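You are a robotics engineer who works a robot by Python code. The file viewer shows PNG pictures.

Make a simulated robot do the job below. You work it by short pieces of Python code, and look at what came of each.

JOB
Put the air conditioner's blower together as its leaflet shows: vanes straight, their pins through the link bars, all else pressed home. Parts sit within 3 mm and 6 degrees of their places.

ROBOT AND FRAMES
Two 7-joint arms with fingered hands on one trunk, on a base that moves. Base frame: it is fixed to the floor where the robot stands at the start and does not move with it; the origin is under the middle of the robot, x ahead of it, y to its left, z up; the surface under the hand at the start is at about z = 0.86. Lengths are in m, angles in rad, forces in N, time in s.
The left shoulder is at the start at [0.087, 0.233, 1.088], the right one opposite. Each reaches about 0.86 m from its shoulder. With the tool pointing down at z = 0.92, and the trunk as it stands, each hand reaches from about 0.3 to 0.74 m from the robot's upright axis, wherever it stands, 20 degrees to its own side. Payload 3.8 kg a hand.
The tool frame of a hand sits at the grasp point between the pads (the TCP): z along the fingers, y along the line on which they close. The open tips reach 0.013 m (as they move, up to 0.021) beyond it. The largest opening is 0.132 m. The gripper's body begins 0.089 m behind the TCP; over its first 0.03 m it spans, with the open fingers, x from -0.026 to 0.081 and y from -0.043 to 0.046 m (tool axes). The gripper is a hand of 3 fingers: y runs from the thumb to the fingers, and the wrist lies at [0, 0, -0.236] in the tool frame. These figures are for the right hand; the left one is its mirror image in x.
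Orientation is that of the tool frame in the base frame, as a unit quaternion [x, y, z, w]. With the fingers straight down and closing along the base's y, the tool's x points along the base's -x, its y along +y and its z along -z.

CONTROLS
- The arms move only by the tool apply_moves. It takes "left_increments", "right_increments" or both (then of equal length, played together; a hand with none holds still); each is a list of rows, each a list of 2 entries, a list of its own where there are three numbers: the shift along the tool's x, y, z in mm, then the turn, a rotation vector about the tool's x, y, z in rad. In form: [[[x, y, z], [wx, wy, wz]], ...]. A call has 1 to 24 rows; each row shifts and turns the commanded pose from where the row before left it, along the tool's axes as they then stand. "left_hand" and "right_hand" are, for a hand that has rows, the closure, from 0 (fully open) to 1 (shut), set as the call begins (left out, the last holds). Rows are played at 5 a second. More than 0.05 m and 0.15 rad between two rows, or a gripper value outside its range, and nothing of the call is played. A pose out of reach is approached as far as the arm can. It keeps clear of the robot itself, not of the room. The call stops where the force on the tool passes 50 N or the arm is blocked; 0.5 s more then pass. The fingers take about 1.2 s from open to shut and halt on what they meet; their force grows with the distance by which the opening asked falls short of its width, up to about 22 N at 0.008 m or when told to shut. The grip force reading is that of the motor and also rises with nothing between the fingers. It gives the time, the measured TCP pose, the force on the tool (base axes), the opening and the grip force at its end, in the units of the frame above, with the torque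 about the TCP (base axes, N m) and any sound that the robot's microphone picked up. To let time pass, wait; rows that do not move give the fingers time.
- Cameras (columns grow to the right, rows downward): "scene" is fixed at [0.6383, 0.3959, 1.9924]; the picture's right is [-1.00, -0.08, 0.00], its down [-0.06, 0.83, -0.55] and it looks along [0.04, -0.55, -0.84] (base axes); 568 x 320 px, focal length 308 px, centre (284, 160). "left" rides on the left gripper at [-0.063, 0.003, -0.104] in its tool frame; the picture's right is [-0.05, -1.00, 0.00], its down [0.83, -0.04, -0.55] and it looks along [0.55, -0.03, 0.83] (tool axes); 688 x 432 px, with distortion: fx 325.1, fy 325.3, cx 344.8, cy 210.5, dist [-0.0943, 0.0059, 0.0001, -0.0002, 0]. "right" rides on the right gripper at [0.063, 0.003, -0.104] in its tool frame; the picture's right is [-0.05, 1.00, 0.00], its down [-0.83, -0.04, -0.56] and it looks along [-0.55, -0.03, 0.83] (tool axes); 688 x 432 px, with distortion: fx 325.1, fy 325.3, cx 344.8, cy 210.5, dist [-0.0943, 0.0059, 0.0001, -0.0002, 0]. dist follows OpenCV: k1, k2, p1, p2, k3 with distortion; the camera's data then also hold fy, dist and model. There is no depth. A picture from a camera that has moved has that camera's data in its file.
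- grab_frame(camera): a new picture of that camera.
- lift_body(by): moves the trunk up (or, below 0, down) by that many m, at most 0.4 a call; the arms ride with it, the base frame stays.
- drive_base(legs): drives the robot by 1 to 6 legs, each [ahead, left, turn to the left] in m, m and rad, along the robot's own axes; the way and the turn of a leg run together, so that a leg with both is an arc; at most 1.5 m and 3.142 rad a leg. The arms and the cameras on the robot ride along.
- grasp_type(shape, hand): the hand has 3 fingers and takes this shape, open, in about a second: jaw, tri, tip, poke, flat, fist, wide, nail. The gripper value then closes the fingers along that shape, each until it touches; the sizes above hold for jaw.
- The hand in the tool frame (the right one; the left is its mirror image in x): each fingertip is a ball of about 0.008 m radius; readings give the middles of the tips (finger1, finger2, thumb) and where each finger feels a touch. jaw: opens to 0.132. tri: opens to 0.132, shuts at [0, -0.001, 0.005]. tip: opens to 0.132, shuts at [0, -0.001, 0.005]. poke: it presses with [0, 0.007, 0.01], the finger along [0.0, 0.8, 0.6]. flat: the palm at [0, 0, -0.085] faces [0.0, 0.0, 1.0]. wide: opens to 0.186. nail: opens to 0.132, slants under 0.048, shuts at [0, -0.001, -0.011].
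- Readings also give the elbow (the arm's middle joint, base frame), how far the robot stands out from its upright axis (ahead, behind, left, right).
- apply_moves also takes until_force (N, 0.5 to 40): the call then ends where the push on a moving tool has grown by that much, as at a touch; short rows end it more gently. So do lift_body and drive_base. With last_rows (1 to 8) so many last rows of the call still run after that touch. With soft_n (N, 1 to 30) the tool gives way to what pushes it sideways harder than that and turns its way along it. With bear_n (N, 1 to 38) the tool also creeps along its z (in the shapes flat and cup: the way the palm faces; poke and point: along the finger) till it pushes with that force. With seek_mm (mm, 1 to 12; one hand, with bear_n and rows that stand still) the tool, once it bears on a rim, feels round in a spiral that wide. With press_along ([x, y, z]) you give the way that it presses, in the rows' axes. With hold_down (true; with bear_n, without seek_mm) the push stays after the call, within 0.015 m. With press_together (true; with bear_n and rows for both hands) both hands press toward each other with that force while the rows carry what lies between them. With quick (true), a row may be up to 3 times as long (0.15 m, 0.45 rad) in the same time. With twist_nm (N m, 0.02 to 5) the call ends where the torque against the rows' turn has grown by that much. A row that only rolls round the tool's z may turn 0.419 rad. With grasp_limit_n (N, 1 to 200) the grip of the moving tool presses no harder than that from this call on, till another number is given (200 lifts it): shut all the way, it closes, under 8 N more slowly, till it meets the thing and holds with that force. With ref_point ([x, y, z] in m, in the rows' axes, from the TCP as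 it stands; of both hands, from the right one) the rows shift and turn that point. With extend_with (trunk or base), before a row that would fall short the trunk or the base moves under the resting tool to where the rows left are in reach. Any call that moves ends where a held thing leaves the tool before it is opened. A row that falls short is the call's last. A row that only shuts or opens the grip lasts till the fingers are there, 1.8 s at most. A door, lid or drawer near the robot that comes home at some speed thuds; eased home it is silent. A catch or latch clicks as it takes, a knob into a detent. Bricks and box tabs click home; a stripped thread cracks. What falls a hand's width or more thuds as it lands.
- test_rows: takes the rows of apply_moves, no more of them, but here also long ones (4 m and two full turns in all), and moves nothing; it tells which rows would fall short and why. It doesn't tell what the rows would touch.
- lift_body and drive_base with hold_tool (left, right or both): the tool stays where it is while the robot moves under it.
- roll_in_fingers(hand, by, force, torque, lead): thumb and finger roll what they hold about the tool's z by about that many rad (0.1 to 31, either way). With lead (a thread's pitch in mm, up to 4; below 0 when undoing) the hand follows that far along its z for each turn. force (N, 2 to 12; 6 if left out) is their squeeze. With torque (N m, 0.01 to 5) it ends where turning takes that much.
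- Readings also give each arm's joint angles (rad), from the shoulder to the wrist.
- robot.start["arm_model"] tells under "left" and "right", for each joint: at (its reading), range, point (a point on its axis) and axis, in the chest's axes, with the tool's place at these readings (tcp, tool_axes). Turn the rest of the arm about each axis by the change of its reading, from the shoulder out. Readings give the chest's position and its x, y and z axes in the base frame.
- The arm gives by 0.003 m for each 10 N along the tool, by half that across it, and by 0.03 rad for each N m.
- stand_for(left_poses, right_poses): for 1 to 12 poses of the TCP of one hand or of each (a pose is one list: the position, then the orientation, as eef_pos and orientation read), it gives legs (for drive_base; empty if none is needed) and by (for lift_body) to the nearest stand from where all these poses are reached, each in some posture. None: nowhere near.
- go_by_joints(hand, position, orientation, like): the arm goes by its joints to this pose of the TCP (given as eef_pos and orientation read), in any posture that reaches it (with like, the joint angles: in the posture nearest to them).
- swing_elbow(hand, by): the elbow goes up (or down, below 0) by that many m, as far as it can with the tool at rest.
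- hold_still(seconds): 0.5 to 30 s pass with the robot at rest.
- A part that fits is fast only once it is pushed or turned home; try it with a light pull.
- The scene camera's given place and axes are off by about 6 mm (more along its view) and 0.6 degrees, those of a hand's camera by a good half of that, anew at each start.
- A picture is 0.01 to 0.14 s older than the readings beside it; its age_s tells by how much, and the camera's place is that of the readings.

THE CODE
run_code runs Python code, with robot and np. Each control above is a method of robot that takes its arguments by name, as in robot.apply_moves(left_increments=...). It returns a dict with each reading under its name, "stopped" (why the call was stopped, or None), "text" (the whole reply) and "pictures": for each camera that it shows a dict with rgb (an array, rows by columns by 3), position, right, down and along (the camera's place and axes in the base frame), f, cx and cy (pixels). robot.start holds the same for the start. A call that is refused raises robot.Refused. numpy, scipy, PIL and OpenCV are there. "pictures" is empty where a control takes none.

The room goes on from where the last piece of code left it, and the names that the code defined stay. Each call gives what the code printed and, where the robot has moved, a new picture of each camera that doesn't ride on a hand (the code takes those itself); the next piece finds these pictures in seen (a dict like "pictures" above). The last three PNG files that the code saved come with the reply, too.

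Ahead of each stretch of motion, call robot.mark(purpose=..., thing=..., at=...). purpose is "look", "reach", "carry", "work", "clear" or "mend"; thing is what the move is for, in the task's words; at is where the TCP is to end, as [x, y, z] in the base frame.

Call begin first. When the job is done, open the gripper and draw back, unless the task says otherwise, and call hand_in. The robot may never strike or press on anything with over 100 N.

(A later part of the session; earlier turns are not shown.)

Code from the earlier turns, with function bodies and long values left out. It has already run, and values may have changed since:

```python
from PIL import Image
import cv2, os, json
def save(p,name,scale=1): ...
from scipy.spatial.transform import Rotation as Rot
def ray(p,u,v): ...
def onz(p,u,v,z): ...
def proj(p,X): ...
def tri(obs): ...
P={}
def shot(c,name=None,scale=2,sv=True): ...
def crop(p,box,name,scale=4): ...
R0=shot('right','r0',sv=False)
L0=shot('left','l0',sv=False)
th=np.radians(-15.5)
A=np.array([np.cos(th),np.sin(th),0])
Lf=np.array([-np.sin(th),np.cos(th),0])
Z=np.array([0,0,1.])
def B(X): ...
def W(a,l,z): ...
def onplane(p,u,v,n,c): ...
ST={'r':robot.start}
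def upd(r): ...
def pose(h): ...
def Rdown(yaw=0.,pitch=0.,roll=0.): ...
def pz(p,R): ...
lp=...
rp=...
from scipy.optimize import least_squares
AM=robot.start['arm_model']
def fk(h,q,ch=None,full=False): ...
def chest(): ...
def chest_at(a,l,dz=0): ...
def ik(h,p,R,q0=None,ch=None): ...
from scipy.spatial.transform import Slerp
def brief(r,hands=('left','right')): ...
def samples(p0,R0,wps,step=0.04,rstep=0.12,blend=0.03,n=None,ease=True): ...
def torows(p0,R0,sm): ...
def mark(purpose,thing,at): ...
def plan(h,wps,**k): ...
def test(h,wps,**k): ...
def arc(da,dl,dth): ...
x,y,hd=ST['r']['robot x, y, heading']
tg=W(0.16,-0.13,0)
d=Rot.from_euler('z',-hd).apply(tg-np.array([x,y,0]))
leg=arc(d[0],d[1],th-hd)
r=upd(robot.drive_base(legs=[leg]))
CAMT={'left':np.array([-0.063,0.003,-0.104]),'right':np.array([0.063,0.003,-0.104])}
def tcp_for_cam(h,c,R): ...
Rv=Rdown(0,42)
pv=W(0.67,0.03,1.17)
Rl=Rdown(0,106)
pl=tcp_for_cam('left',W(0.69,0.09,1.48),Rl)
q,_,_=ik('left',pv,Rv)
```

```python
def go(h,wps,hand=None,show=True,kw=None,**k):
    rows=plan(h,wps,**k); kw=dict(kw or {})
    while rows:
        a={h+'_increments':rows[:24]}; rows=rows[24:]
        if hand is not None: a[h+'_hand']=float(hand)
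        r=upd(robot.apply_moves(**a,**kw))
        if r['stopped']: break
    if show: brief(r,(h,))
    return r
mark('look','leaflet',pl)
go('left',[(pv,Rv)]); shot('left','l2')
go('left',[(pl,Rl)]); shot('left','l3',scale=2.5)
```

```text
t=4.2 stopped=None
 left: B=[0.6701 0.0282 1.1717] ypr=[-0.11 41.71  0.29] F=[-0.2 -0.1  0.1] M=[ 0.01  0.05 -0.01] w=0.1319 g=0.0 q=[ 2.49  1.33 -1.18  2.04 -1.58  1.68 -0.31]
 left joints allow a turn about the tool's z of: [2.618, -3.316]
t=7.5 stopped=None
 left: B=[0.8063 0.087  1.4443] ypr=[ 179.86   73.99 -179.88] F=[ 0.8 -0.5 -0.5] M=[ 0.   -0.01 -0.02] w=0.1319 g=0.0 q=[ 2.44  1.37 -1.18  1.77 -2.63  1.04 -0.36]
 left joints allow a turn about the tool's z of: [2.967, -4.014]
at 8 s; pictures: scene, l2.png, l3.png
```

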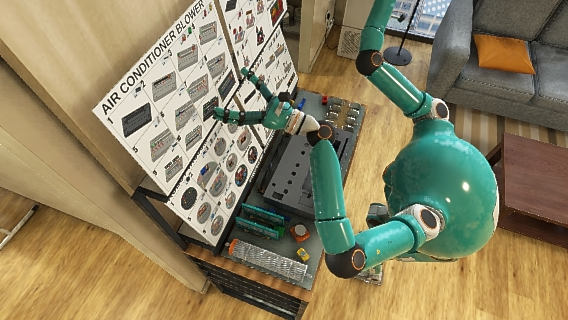

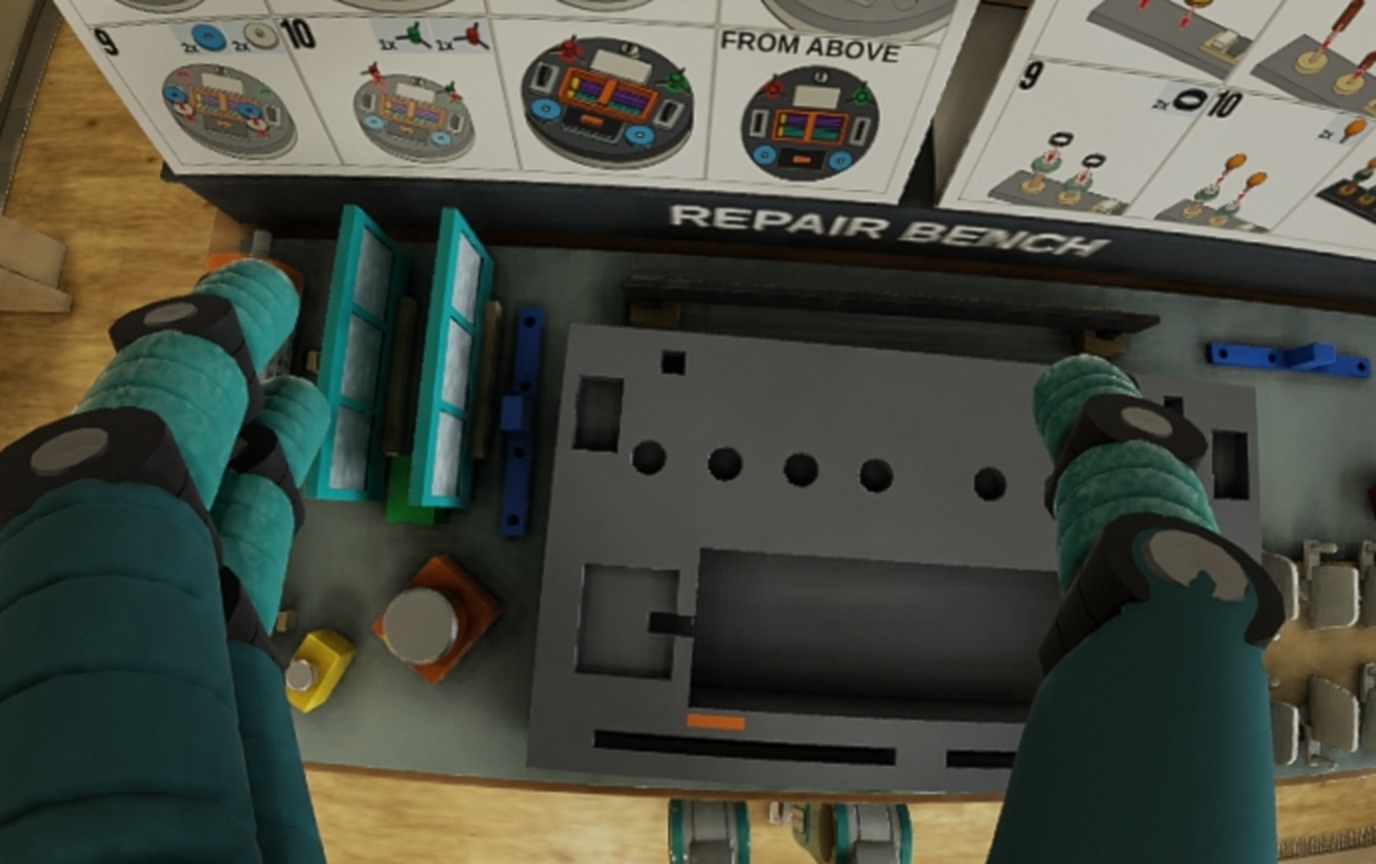

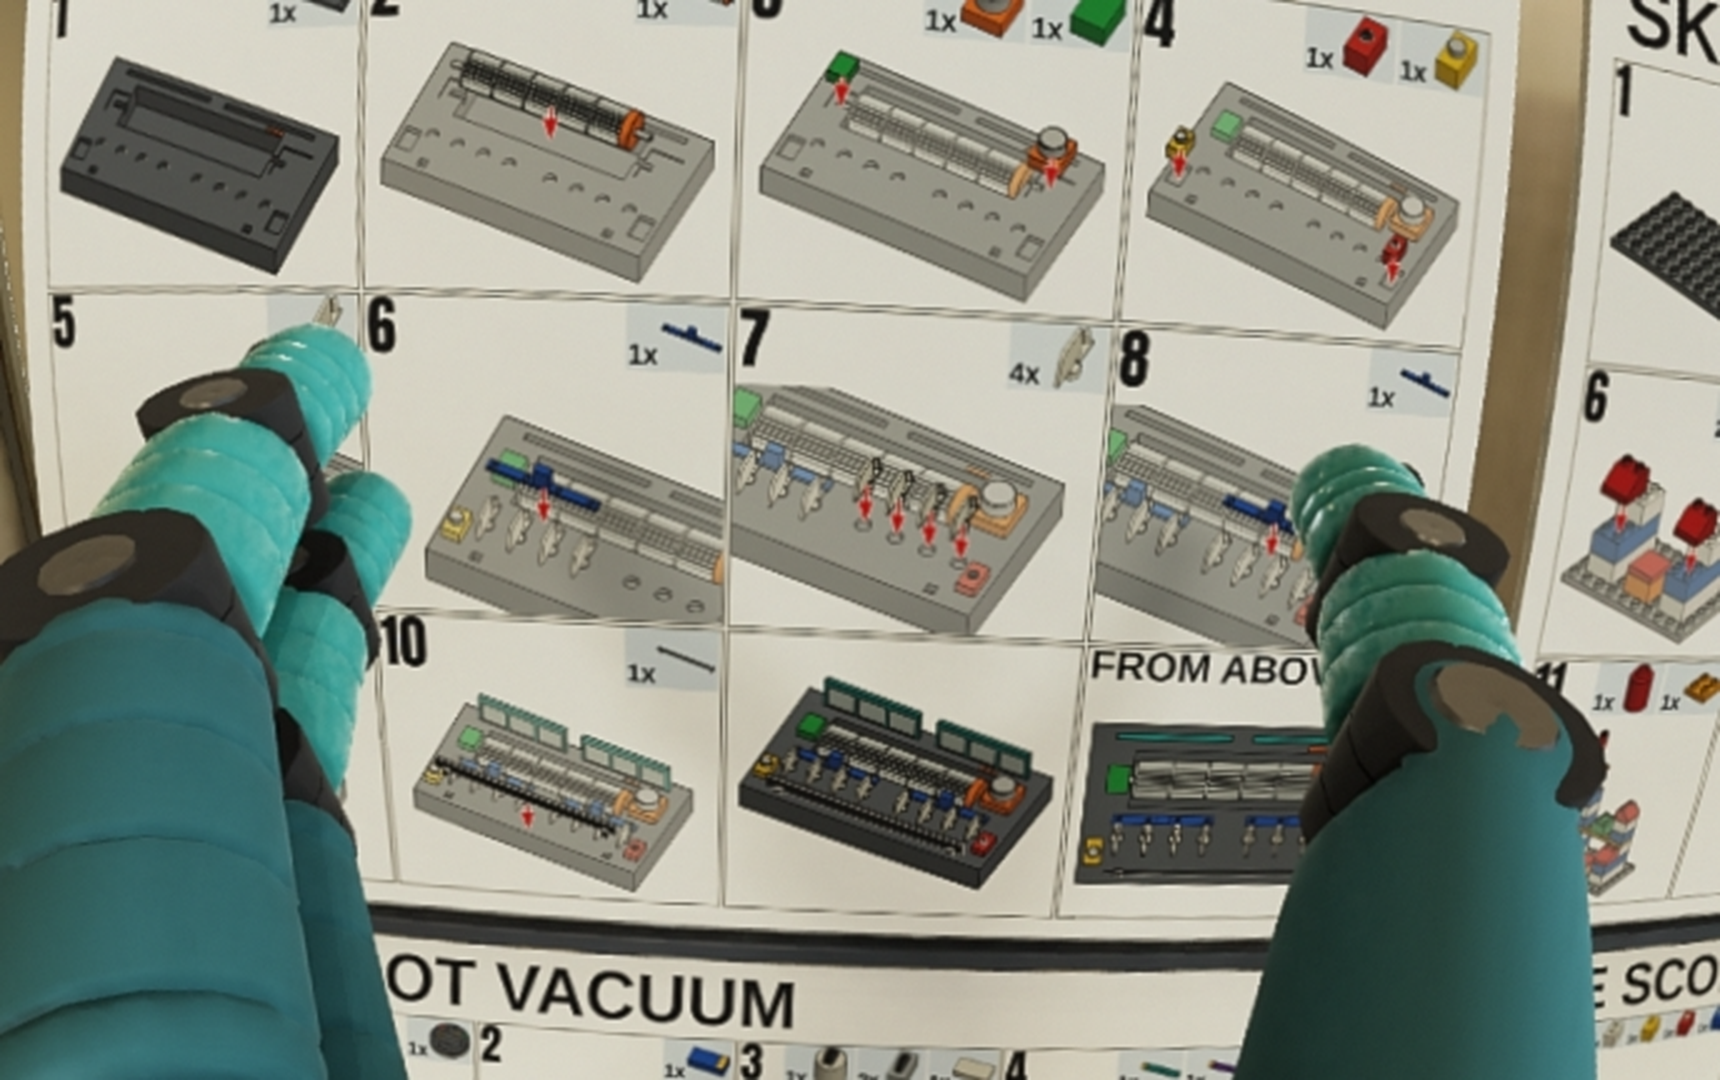

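```python
p=P['l3']
crop(p,(280,0,610,140),'a.png',5)
crop(p,(140,110,560,260),'b.png',4)
crop(p,(140,245,560,375),'c.png',4)
```

```text
at 8 s; pictures: a.png, b.png, c.png
```

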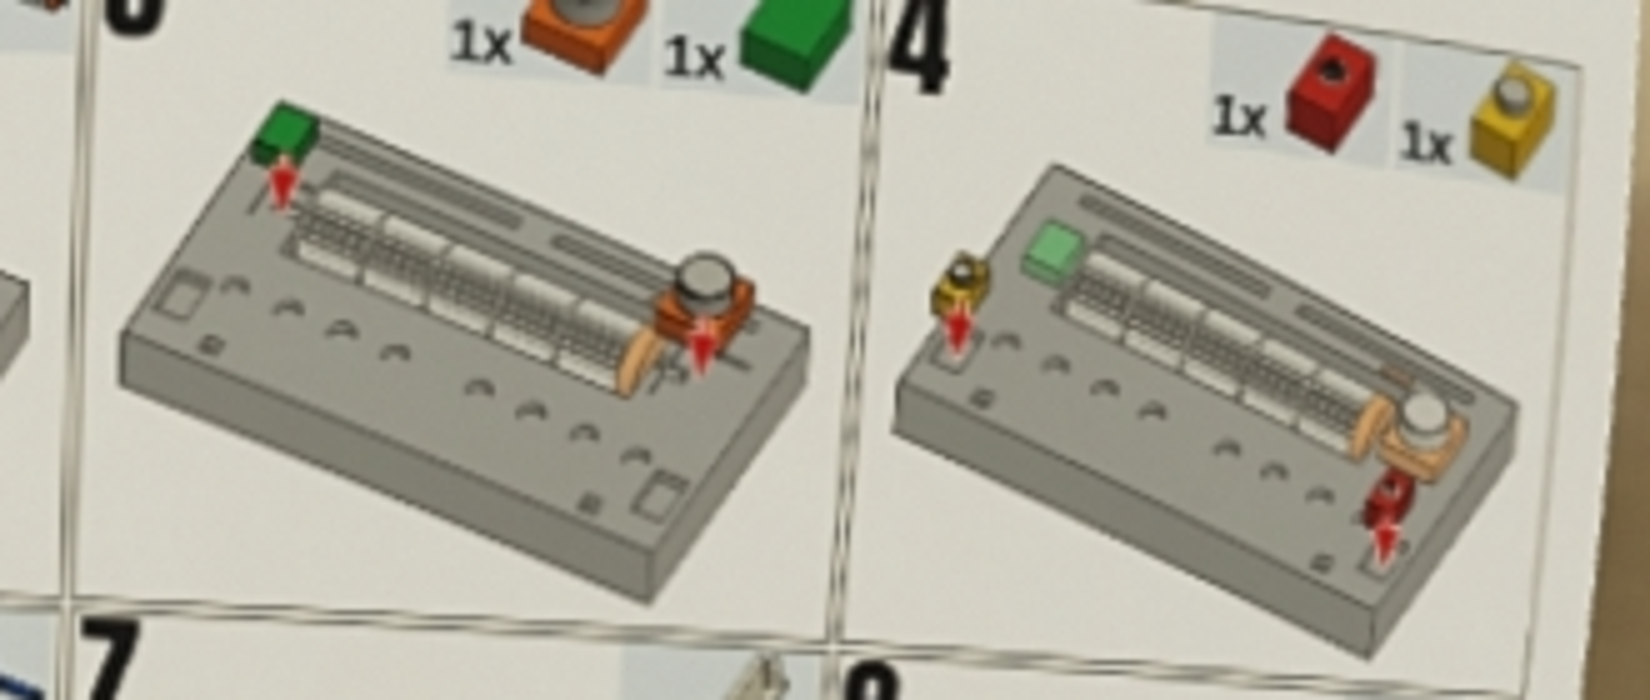

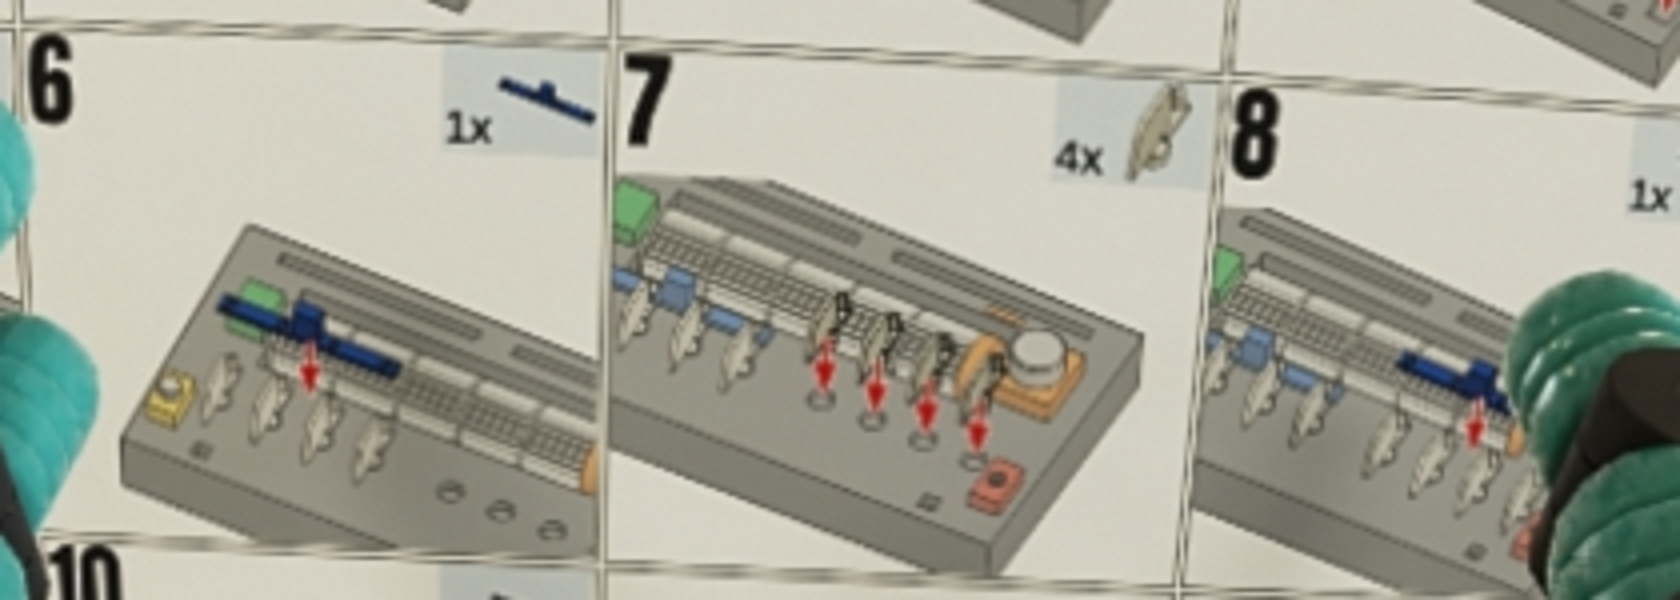

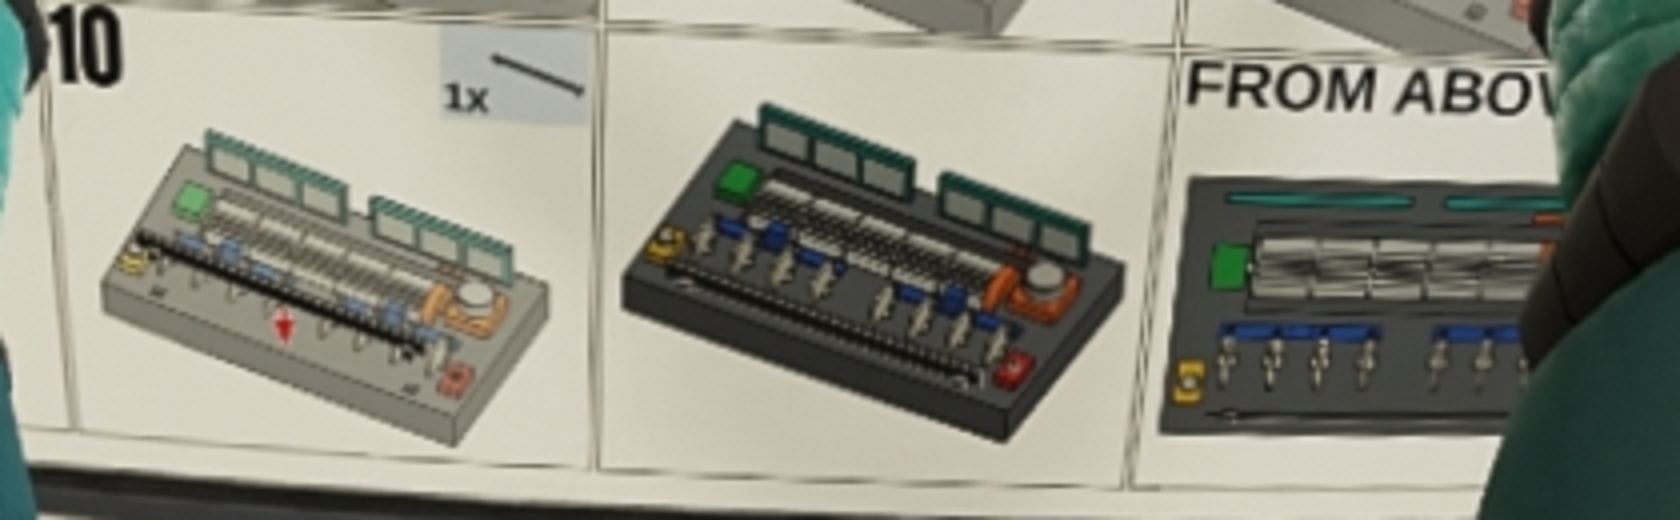

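```python
from PIL import ImageDraw
def ortho(p,a0,a1,l0,l1,z,name=None,res=0.0004,grid=0.01,gamma=1.0):
    aa=np.arange(a1,a0,-res); ll=np.arange(l1,l0,-res)
    AA,LL=np.meshgrid(aa,ll,indexing='ij')
    X=AA[...,None]*A+LL[...,None]*Lf+z*Z
    uv=proj(p,X.reshape(-1,3)).reshape(AA.shape+(2,)).astype(np.float32)
    im=cv2.remap(p['rgb'],uv[...,0],uv[...,1],cv2.INTER_CUBIC)
    if gamma!=1: im=(255*(im/255.)**gamma).astype(np.uint8)
    if name:
        I=Image.fromarray(im); d=ImageDraw.Draw(I,'RGBA')
        if grid:
            for a in np.arange(np.ceil(a0/grid)*grid,a1,grid):
                y=(a1-a)/res; d.line([(0,y),(I.width,y)],fill=(255,255,0,60)); d.text((2,y-10),f'{a:.3f}',fill=(255,255,0,255))
            for l in np.arange(np.ceil(l0/grid)*grid,l1,grid):
                x=(l1-l)/res; d.line([(x,0),(x,I.height)],fill=(255,255,0,60)); d.text((x+2,2),f'{l:.3f}',fill=(255,255,0,255))
        I.save(name)
    return im
l1,l2,r1=P['l1'],P['l2'],P['r1']
for nm,a,b in [('motorFL',(205,104),(583,564)),('motorFR',(327,108),(680,571)),('motorNR',(347,249),(672,680)),('wellFL',(346,73),(700,548)),('wellNL',(376,280),(690,707)),('slotLFR',(630,334),(896,749)),('orangeFL',(377,289),(688,715))]:
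    X,e=tri([(l1,a[0]/2,a[1]/2),(l2,b[0]/2,b[1]/2)]); print(nm,B(X),np.round(e,4))
for nm,a,b,c in [('hole1',(766,473),(1226,368),(1122,25)),('wellFR',(807,422),(1271,303),(1053,143)),('wellNR',(858,306),(1325,171),(990,332))]:
    X,e=tri([(R0,a[0]/2,a[1]/2),(r1,b[0]/2,b[1]/2)]); print(nm,B(X),np.round(e,4),B(onz(l1,c[0]/2,c[1]/2,X[2])))
```

```text
motorFL [0.6226 0.0763 0.9287] [0.004 0.004]
motorFR [0.6211 0.0234 0.9305] [0.004 0.004]
motorNR [0.5636 0.0258 0.9321] [0.0041 0.0041]
wellFL [0.634  0.013  0.9312] [0.0041 0.0041]
wellNL [0.5495 0.0157 0.9315] [0.0041 0.0041]
slotLFR [ 0.5274 -0.0976  0.9283] [0.0039 0.0039]
orangeFL [0.5449 0.0165 0.9304] [0.004 0.004]
hole1 [ 0.6683 -0.2821  0.929 ] [0.0018 0.0018] [ 0.6747 -0.2793  0.929 ]
wellFR [ 0.6232 -0.2678  0.9281] [0.0021 0.0021] [ 0.6287 -0.2658  0.9281]
wellNR [ 0.5418 -0.2624  0.9244] [0.002 0.002] [ 0.5416 -0.2662  0.9244]
at 8 s; pictures: none, as the robot has not moved
```

```python
for i in range(2):
    r=robot.grab_frame(camera='left'); p=r['pictures']['left']
    print([k for k in r.keys()]); print(p['position'],p['right'],p['along'],p['age_s'])
pp,RR=pose('left'); print(pp,RR.as_quat())
for nm in ('l3',):
    p=P[nm]; print(RR.inv().apply(p['position']-pp),RR.inv().apply(p['right']),RR.inv().apply(p['down']),RR.inv().apply(p['along']))
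r0=robot.start
for h,p in (('left',L0),('right',R0)):
    pp=np.array(r0[h+'_eef_pos']); RR=Rot.from_quat(r0[h+'_orientation'])
    print(h,RR.inv().apply(p['position']-pp),RR.inv().apply(p['right']),RR.inv().apply(p['down']),RR.inv().apply(p['along']))
print(fk('left',ST['r']['left_joint angles']),pose('left')[0],pose('left')[1].as_matrix())
print(ST['r']['text'])
ortho(l1,0.48,0.80,-0.36,0.12,0.93,'a.png',res=0.0004,grid=0.02,gamma=0.7);ortho(l2,0.48,0.80,-0.36,0.12,0.93,'b.png',res=0.0004,grid=0.02,gamma=0.7);ortho(R0,0.48,0.80,-0.36,0.12,0.93,'c.png',res=0.0004,grid=0.02,gamma=0.7);
```

```text
['stopped', 'text', 'taken', 'pictures']
[ 0.6885 -0.0968  1.476 ] [-0.281  -0.9583  0.0512] [ 0.9099 -0.283  -0.3033] 0.032
['stopped', 'text', 'taken', 'pictures']
[ 0.6885 -0.0968  1.476 ] [-0.281  -0.9583  0.0512] [ 0.9099 -0.283  -0.3033] 0.032
[ 0.8002 -0.1316  1.4443] [ 0.081   0.5963 -0.108   0.7913]
[-0.0627  0.0036 -0.1037] [-0.0526 -0.9986  0.0002] [ 0.8307 -0.0439 -0.5549] [ 0.5542 -0.029   0.8318]
left [-0.064   0.0032 -0.1046] [-0.051  -0.9987 -0.001 ] [ 0.8311 -0.0418 -0.5545] [ 0.5538 -0.0291  0.8322]
right [ 0.0632  0.003  -0.1023] [-0.0524  0.9986  0.0016] [-0.8315 -0.0428 -0.5539] [-0.5531 -0.0304  0.8326]
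(array([ 0.7994, -0.1311,  1.4456]), array([[ 0.2661,  0.2683,  0.9258],
       [-0.0764,  0.9633, -0.2572],
       [-0.9609, -0.0023,  0.2769]])) [ 0.8002 -0.1316  1.4443] [[ 0.2656  0.2676  0.9262]
 [-0.0744  0.9635 -0.2571]
 [-0.9612 -0.0006  0.2758]]
clock: 7.5
left_eef_pos: [0.8002, -0.1316, 1.4443]
left_orientation: [0.081, 0.596, -0.108, 0.791]
left_ft_force: [0.6, -0.7, -0.5]
left_moment: [0.0, -0.01, -0.02]
left_width: 0.1319
left_grip_force: 0.0
left_shape: jaw
left_fingertips: [[-0.0124, 0.0739, 0.0054], [0.0113, 0.0737, 0.0057], [0.0001, -0.0745, 0.0035]]
left_joint angles: [2.445, 1.368, -1.176, 1.766, -2.628, 1.04, -0.358]
left_elbow: [0.5071, 0.18, 1.2349]
right_eef_pos: [0.3404, -0.7444, 1.1698]
right_orientation: [0.131, 0.991, 0.001, 0.0]
right_ft_force: [-0.8, 0.8, 0.5]
right_moment: [0.0, 0.03, -0.04]
right_width: 0.1318
right_grip_force: 0.0
right_shape: jaw
right_fingertips: [[0.0113, 0.0744, 0.0042], [-0.0125, 0.0738, 0.0046], [-0.0001, -0.0746, 0.0045]]
right_joint angles: [2.566, 0.452, 1.314, 1.513, 1.012, 2.011, -0.086]
right_elbow: [0.4071, -0.4882, 1.2665]
left joints allow a turn about the tool's z of: [2.967, -4.014]
trunk travel left (down, up): [-0.375, 0.107]
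robot x, y, heading: [0.1206, -0.1724, -0.263]
stands out: [0.664, 0.28, 0.516, 0.576]
chest position: [0.1598, -0.1874, 1.0742]
chest axes: [[0.8615, -0.2337, -0.4507], [0.2618, 0.9651, 0.0], [0.435, -0.118, 0.8927]]
at 8 s; pictures: a.png, b.png, c.png
```

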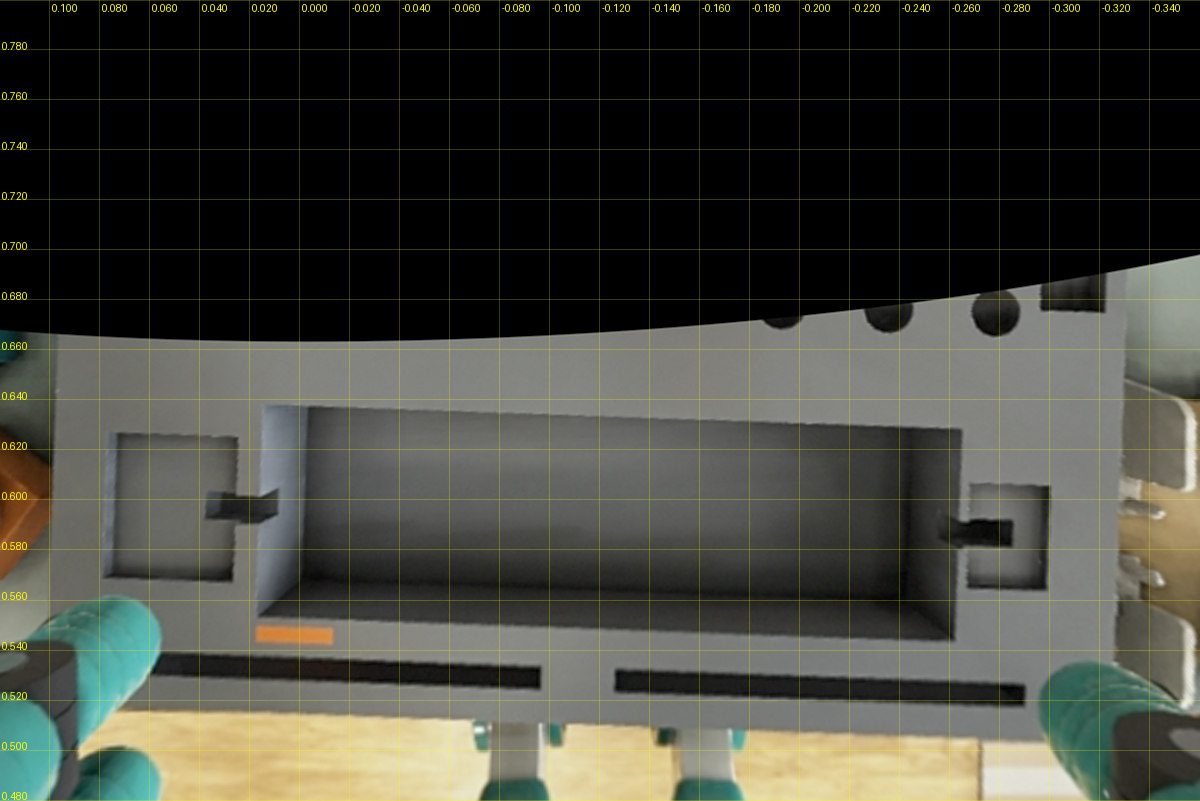

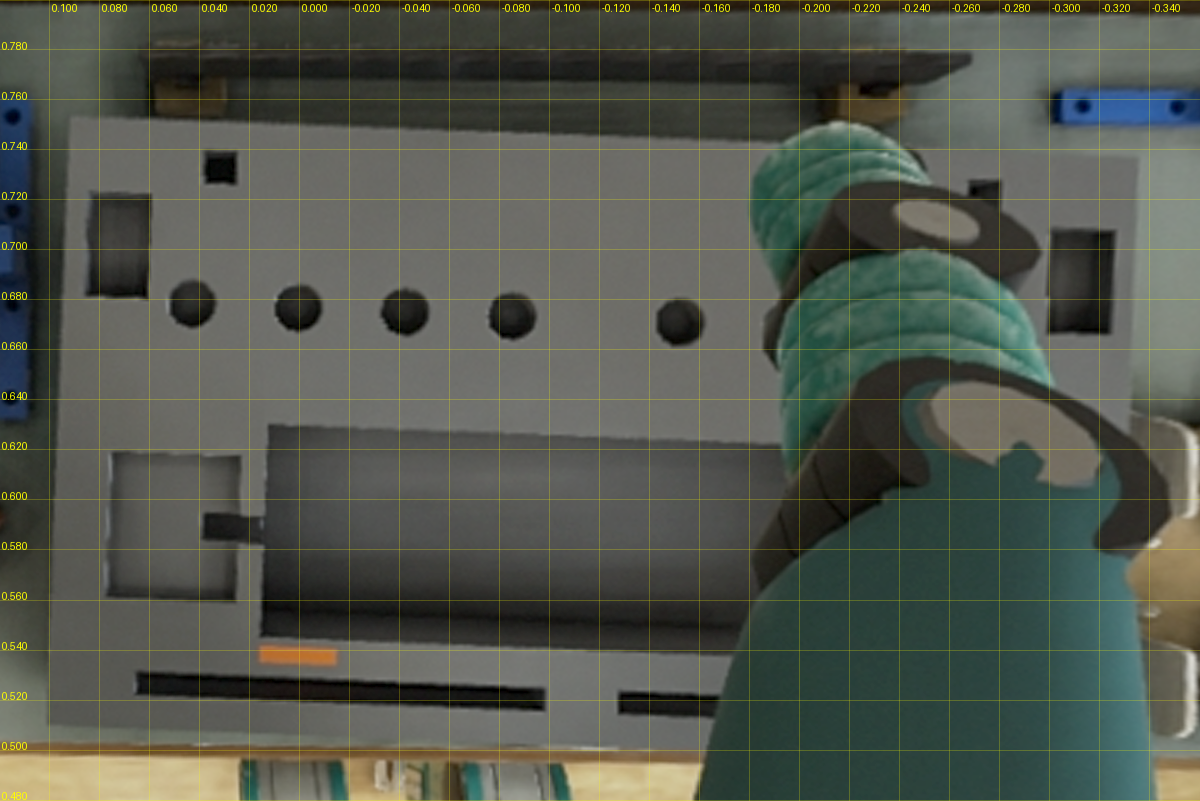

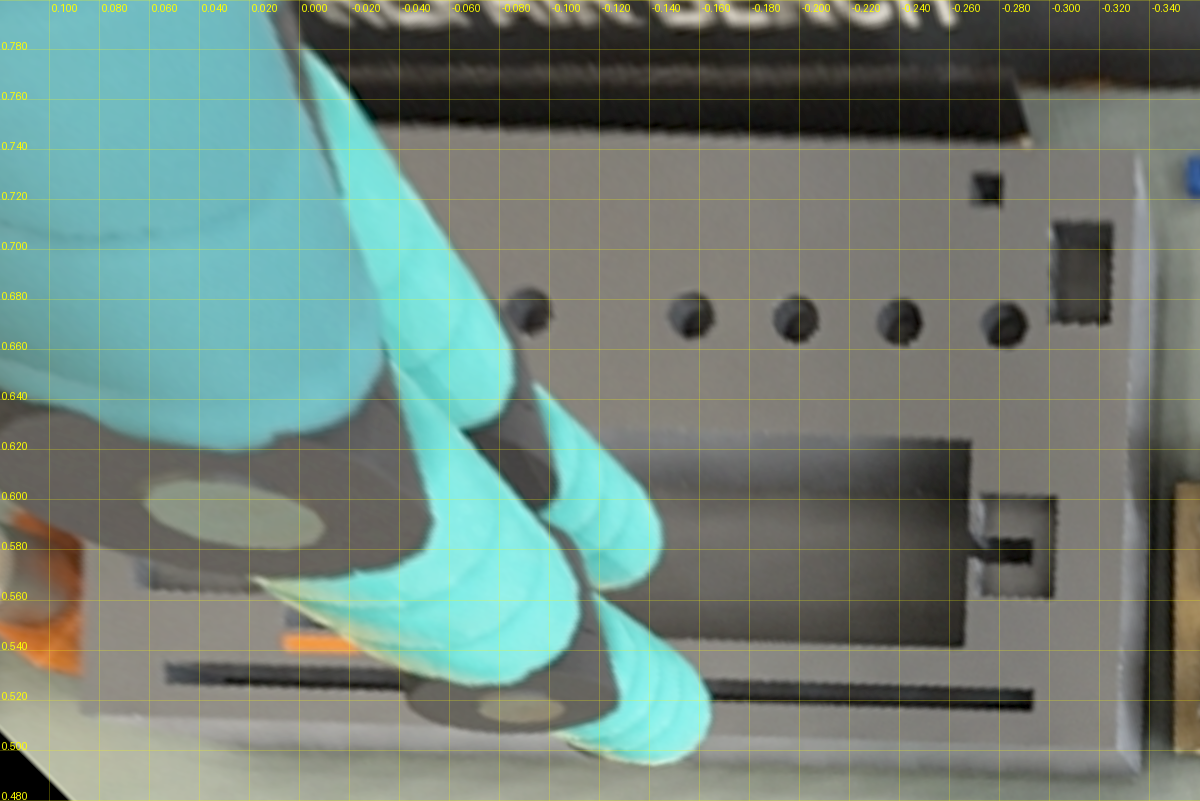

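```python
def overlay(p,pts,name,scale=2,box=None,lines=(),circles=(),gamma=1):
    rgb=p['rgb'] if gamma==1 else (255*(p['rgb']/255.)**gamma).astype(np.uint8)
    im=Image.fromarray(rgb)
    if box is None: box=(0,0,im.width,im.height)
    im=im.crop(box); im=im.resize((int(im.width*scale),int(im.height*scale)),Image.BICUBIC); d=ImageDraw.Draw(im)
    f=lambda uv:((uv[0]+.5-box[0])*scale,(uv[1]+.5-box[1])*scale)
    for X in pts:
        x,y=f(proj(p,X)[0]); d.line([(x-5,y),(x+5,y)],fill=(255,0,255)); d.line([(x,y-5),(x,y+5)],fill=(255,0,255))
    for Lw in lines:
        Lw=np.array(Lw); dense=np.concatenate([np.linspace(Lw[i],Lw[i+1],8) for i in range(len(Lw)-1)])
        d.line([f(u) for u in proj(p,dense)],fill=(255,0,255))
    for X,rad in circles:
        v=X-p['position']; v/=np.linalg.norm(v); e1=np.cross(v,[0.3,0.2,1]); e1/=np.linalg.norm(e1); e2=np.cross(v,e1)
        t=np.linspace(0,2*np.pi,60)[:,None]
        d.line([f(u) for u in proj(p,X+rad*(np.cos(t)*e1+np.sin(t)*e2))],fill=(255,0,255))
    im.save(name)
for h,p,nm in (('left',L0,'a.png'),('right',R0,'b.png')):
    pp=np.array(r0[h+'_eef_pos']); RR=Rot.from_quat(r0[h+'_orientation'])
    tips=[pp+RR.apply(t) for t in r0[h+'_fingertips']]
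    overlay(p,tips,nm,3,(60,100,630,280),circles=[(t,0.008) for t in tips])
for nm in ('l0','l1','l2','l3'):
    p=P[nm]; print(nm,B(p['position']),B(p['along']),p['age_s'])
```

```text
l0 [0.4799 0.1528 1.1988] [-0.5255 -0.1771 -0.8322] 0.02
l1 [ 0.6646 -0.1156  1.1987] [-0.5524 -0.0343 -0.8329] 0.037
l2 [0.6484 0.0304 1.2901] [ 0.1409 -0.0259 -0.9896] 0.014
l3 [0.6893 0.0907 1.476 ] [ 0.9524 -0.0295 -0.3033] 0.032
at 8 s; pictures: a.png, b.png
```

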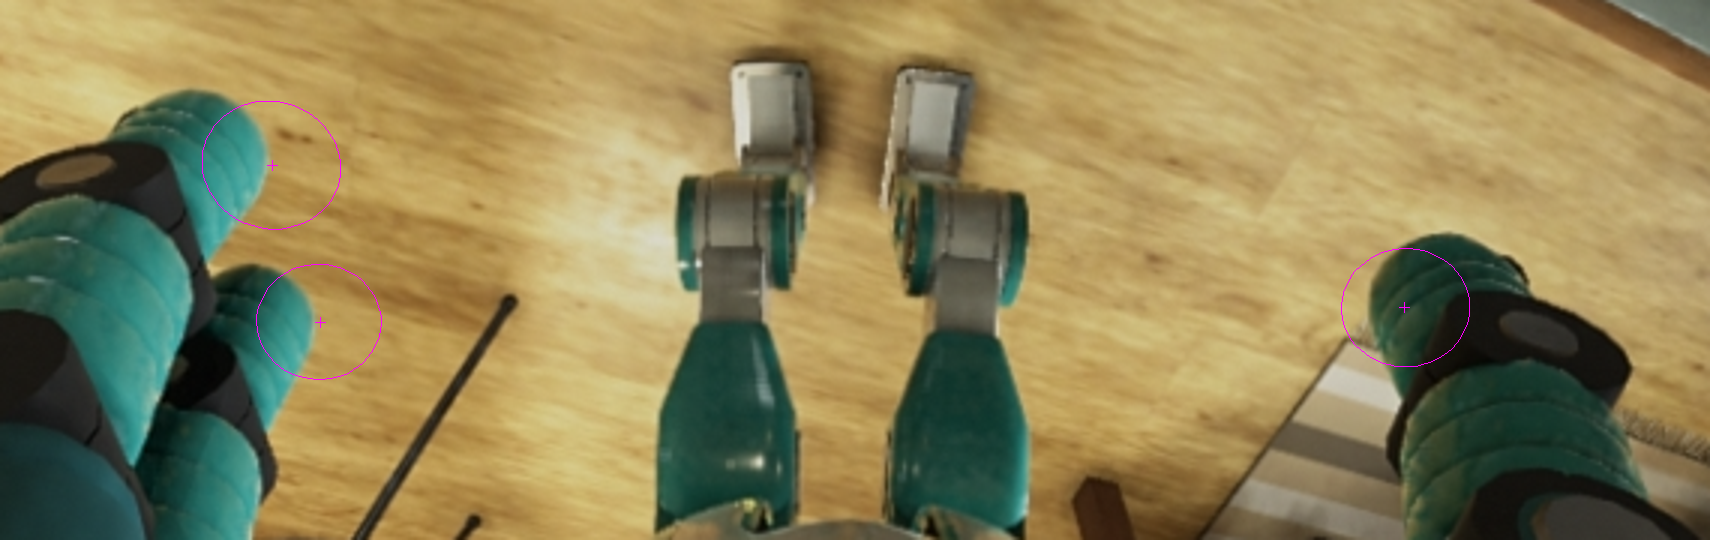

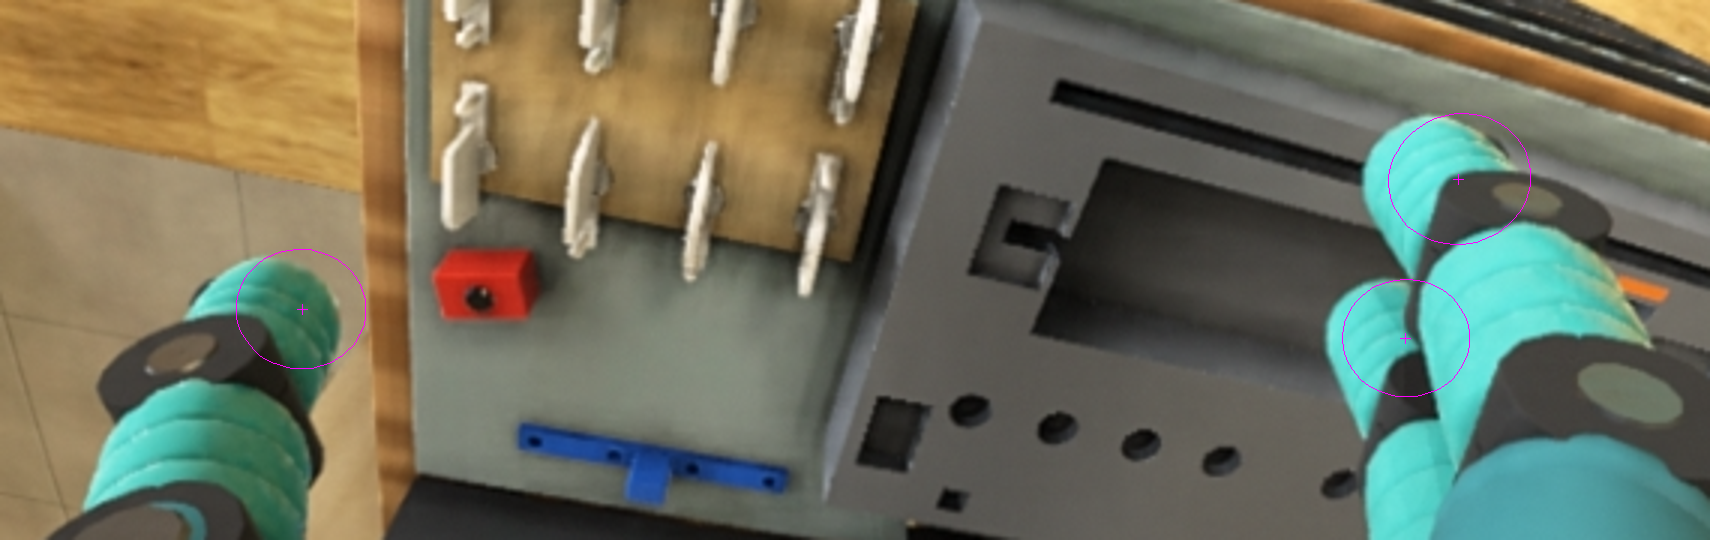

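```python
from scipy.ndimage import map_coordinates, gaussian_filter
print(R0['position'],r1['position'])
# nominal mounts (camera axes in the tool frame)
def nom(h):
    s=1 if h=='left' else -1
    rt=np.array([-0.0523,-0.9986*s,0]); al=np.array([0.5539*s,-0.0290,0.8321]); rt/=np.linalg.norm(rt); al-=rt*(al@rt); al/=np.linalg.norm(al)
    return np.c_[rt,np.cross(al,rt),al]
NOM={h:nom(h) for h in CAMT}
def camR(p):
    U,_,Vt=np.linalg.svd(np.c_[p['right'],p['down'],p['along']]); return U@Vt
def toolpose(p):
    h=p['cam']; Rt=camR(p)@NOM[h].T; return np.array(p['position'])-Rt@CAMT[h],Rot.from_matrix(Rt)
for k,p in P.items(): p['cam']={'l':'left','r':'right','s':'scene'}[k[0]]
CAL={'left':np.array([0,-0.0,0.010,0,0,0]),'right':np.zeros(6),'scene':np.zeros(6)}
def cor(p,cal=None):
    c=(cal or CAL)[p['cam']]; R=camR(p); q=dict(p)
    q['position']=np.array(p['position'])+R@c[:3]; R=R@Rot.from_rotvec(c[3:]).as_matrix()
    q['right'],q['down'],q['along']=R.T; return q
def C(n): return cor(P[n])
def shot(c,name,scale=2,sv=True):
    p=robot.grab_frame(camera=c)['pictures'][c]; p['cam']=c; P[name]=p
    if c!='scene': p['tips']=np.array(ST['r'][c+'_fingertips']); p['read']=pose(c)
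    if sv: save(p,name+'.png',scale)
    return cor(p)
for n in ('l0','l1','l2','l3','r0','r1'):
    t,R=toolpose(P[n]); print(n,B(t),t,R.as_quat())
# fingertip silhouettes
def tipcontour(p,c0,angs,rad=20):
    im=p['rgb'].astype(float); f=gaussian_filter((im[...,1]+im[...,2])/2-im[...,0],0.6); out=[]
    for a in np.radians(angs):
        rr=np.arange(rad-9,rad+9,0.1); x=c0[0]+rr*np.cos(a); y=c0[1]-rr*np.sin(a)
        g=np.gradient(map_coordinates(f,[y,x],order=3)); i=np.argmin(g); out.append((x[i],y[i]))
    return np.array(out)
TIPOBS={'left':[(L0,0,tipcontour(L0,(126,152),np.arange(-25,100,8))),(L0,1,tipcontour(L0,(145,207),np.arange(-25,100,8))),(L0,2,tipcontour(L0,(538,198),np.arange(80,200,8)))],
 'right':[(R0,0,tipcontour(R0,(537,160),np.arange(80,205,8))),(R0,1,tipcontour(R0,(522,213),np.arange(90,205,8))),(R0,2,tipcontour(R0,(152,206),np.arange(-15,100,8)))]}
TIPS0={'left':np.array([[-0.0118,0.0738,0.0052],[0.0118,0.0738,0.0052],[0,-0.0746,0.004]]),'right':np.array([[0.0118,0.0738,0.0052],[-0.0118,0.0738,0.0052],[0,-0.0746,0.004]])}
def tipres(h,cal,rad=0.008):
    out=[]
    for p,i,pts in TIPOBS[h]:
        t,R=toolpose(p); X=t+R.apply(TIPS0[h][i]); q=cor(p,cal)
        if ('und',i) not in p:
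            p[('und',i)]=np.array([camR(p).T@ray(p,*u)[1] for u in pts])
        D=p[('und',i)]@np.c_[q['right'],q['down'],q['along']].T
        out.append(np.linalg.norm(np.cross(X-q['position'],D),axis=1)-rad)
    return np.concatenate(out)
for h in ('left','right'):
    s=least_squares(lambda x:np.r_[tipres(h,{h:x[:6]},x[6])/0.0003,x[:3]/0.008,x[3:6]/0.006],np.r_[CAL[h],0.008],loss='soft_l1')
    print(h,s.x,np.std(tipres(h,{h:s.x[:6]},s.x[6]))); CAL[h]=s.x[:6]
for h,p,nm in (('left',L0,'a.png'),('right',R0,'b.png')):
    t,R=toolpose(p); tips=t+R.apply(TIPS0[h])
    overlay(cor(p),tips,nm,3,(60,100,630,280),circles=[(t,0.008) for t in tips])
```

```text
[ 0.2971 -0.4877  1.2739] [ 0.2787 -0.7238  1.2748]
l0 [0.4201 0.1329 1.0948] [0.4403 0.0159 1.0948] [-0.0003  1.     -0.0005  0.0001]
l1 [ 0.6017 -0.1192  1.0946] [ 0.548  -0.2757  1.0946] [ 0.1313  0.9913 -0.0009  0.0007]
l2 [0.6706 0.0278 1.1706] [ 0.6537 -0.1525  1.1706] [ 0.1265  0.9257 -0.0466  0.3533]
l3 [0.8067 0.0877 1.4441] [ 0.8007 -0.1311  1.4441] [ 0.0809  0.5964 -0.1081  0.7912]
r0 [ 0.478  -0.3766  1.1698] [ 0.36   -0.4907  1.1698] [ 0.0001  1.      0.0002 -0.0005]
r1 [ 0.5251 -0.6256  1.1709] [ 0.3388 -0.7432  1.1709] [ 0.1305  0.9914 -0.0009  0.0005]
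left [ 0.0032 -0.0005  0.0109 -0.0014 -0.0055  0.0048  0.0076] 0.00014939126781458094
right [ 0.0022 -0.0024  0.0018 -0.0012  0.005   0.0006  0.0076] 0.00019153263338966145
at 8 s; pictures: a.png, b.png
```

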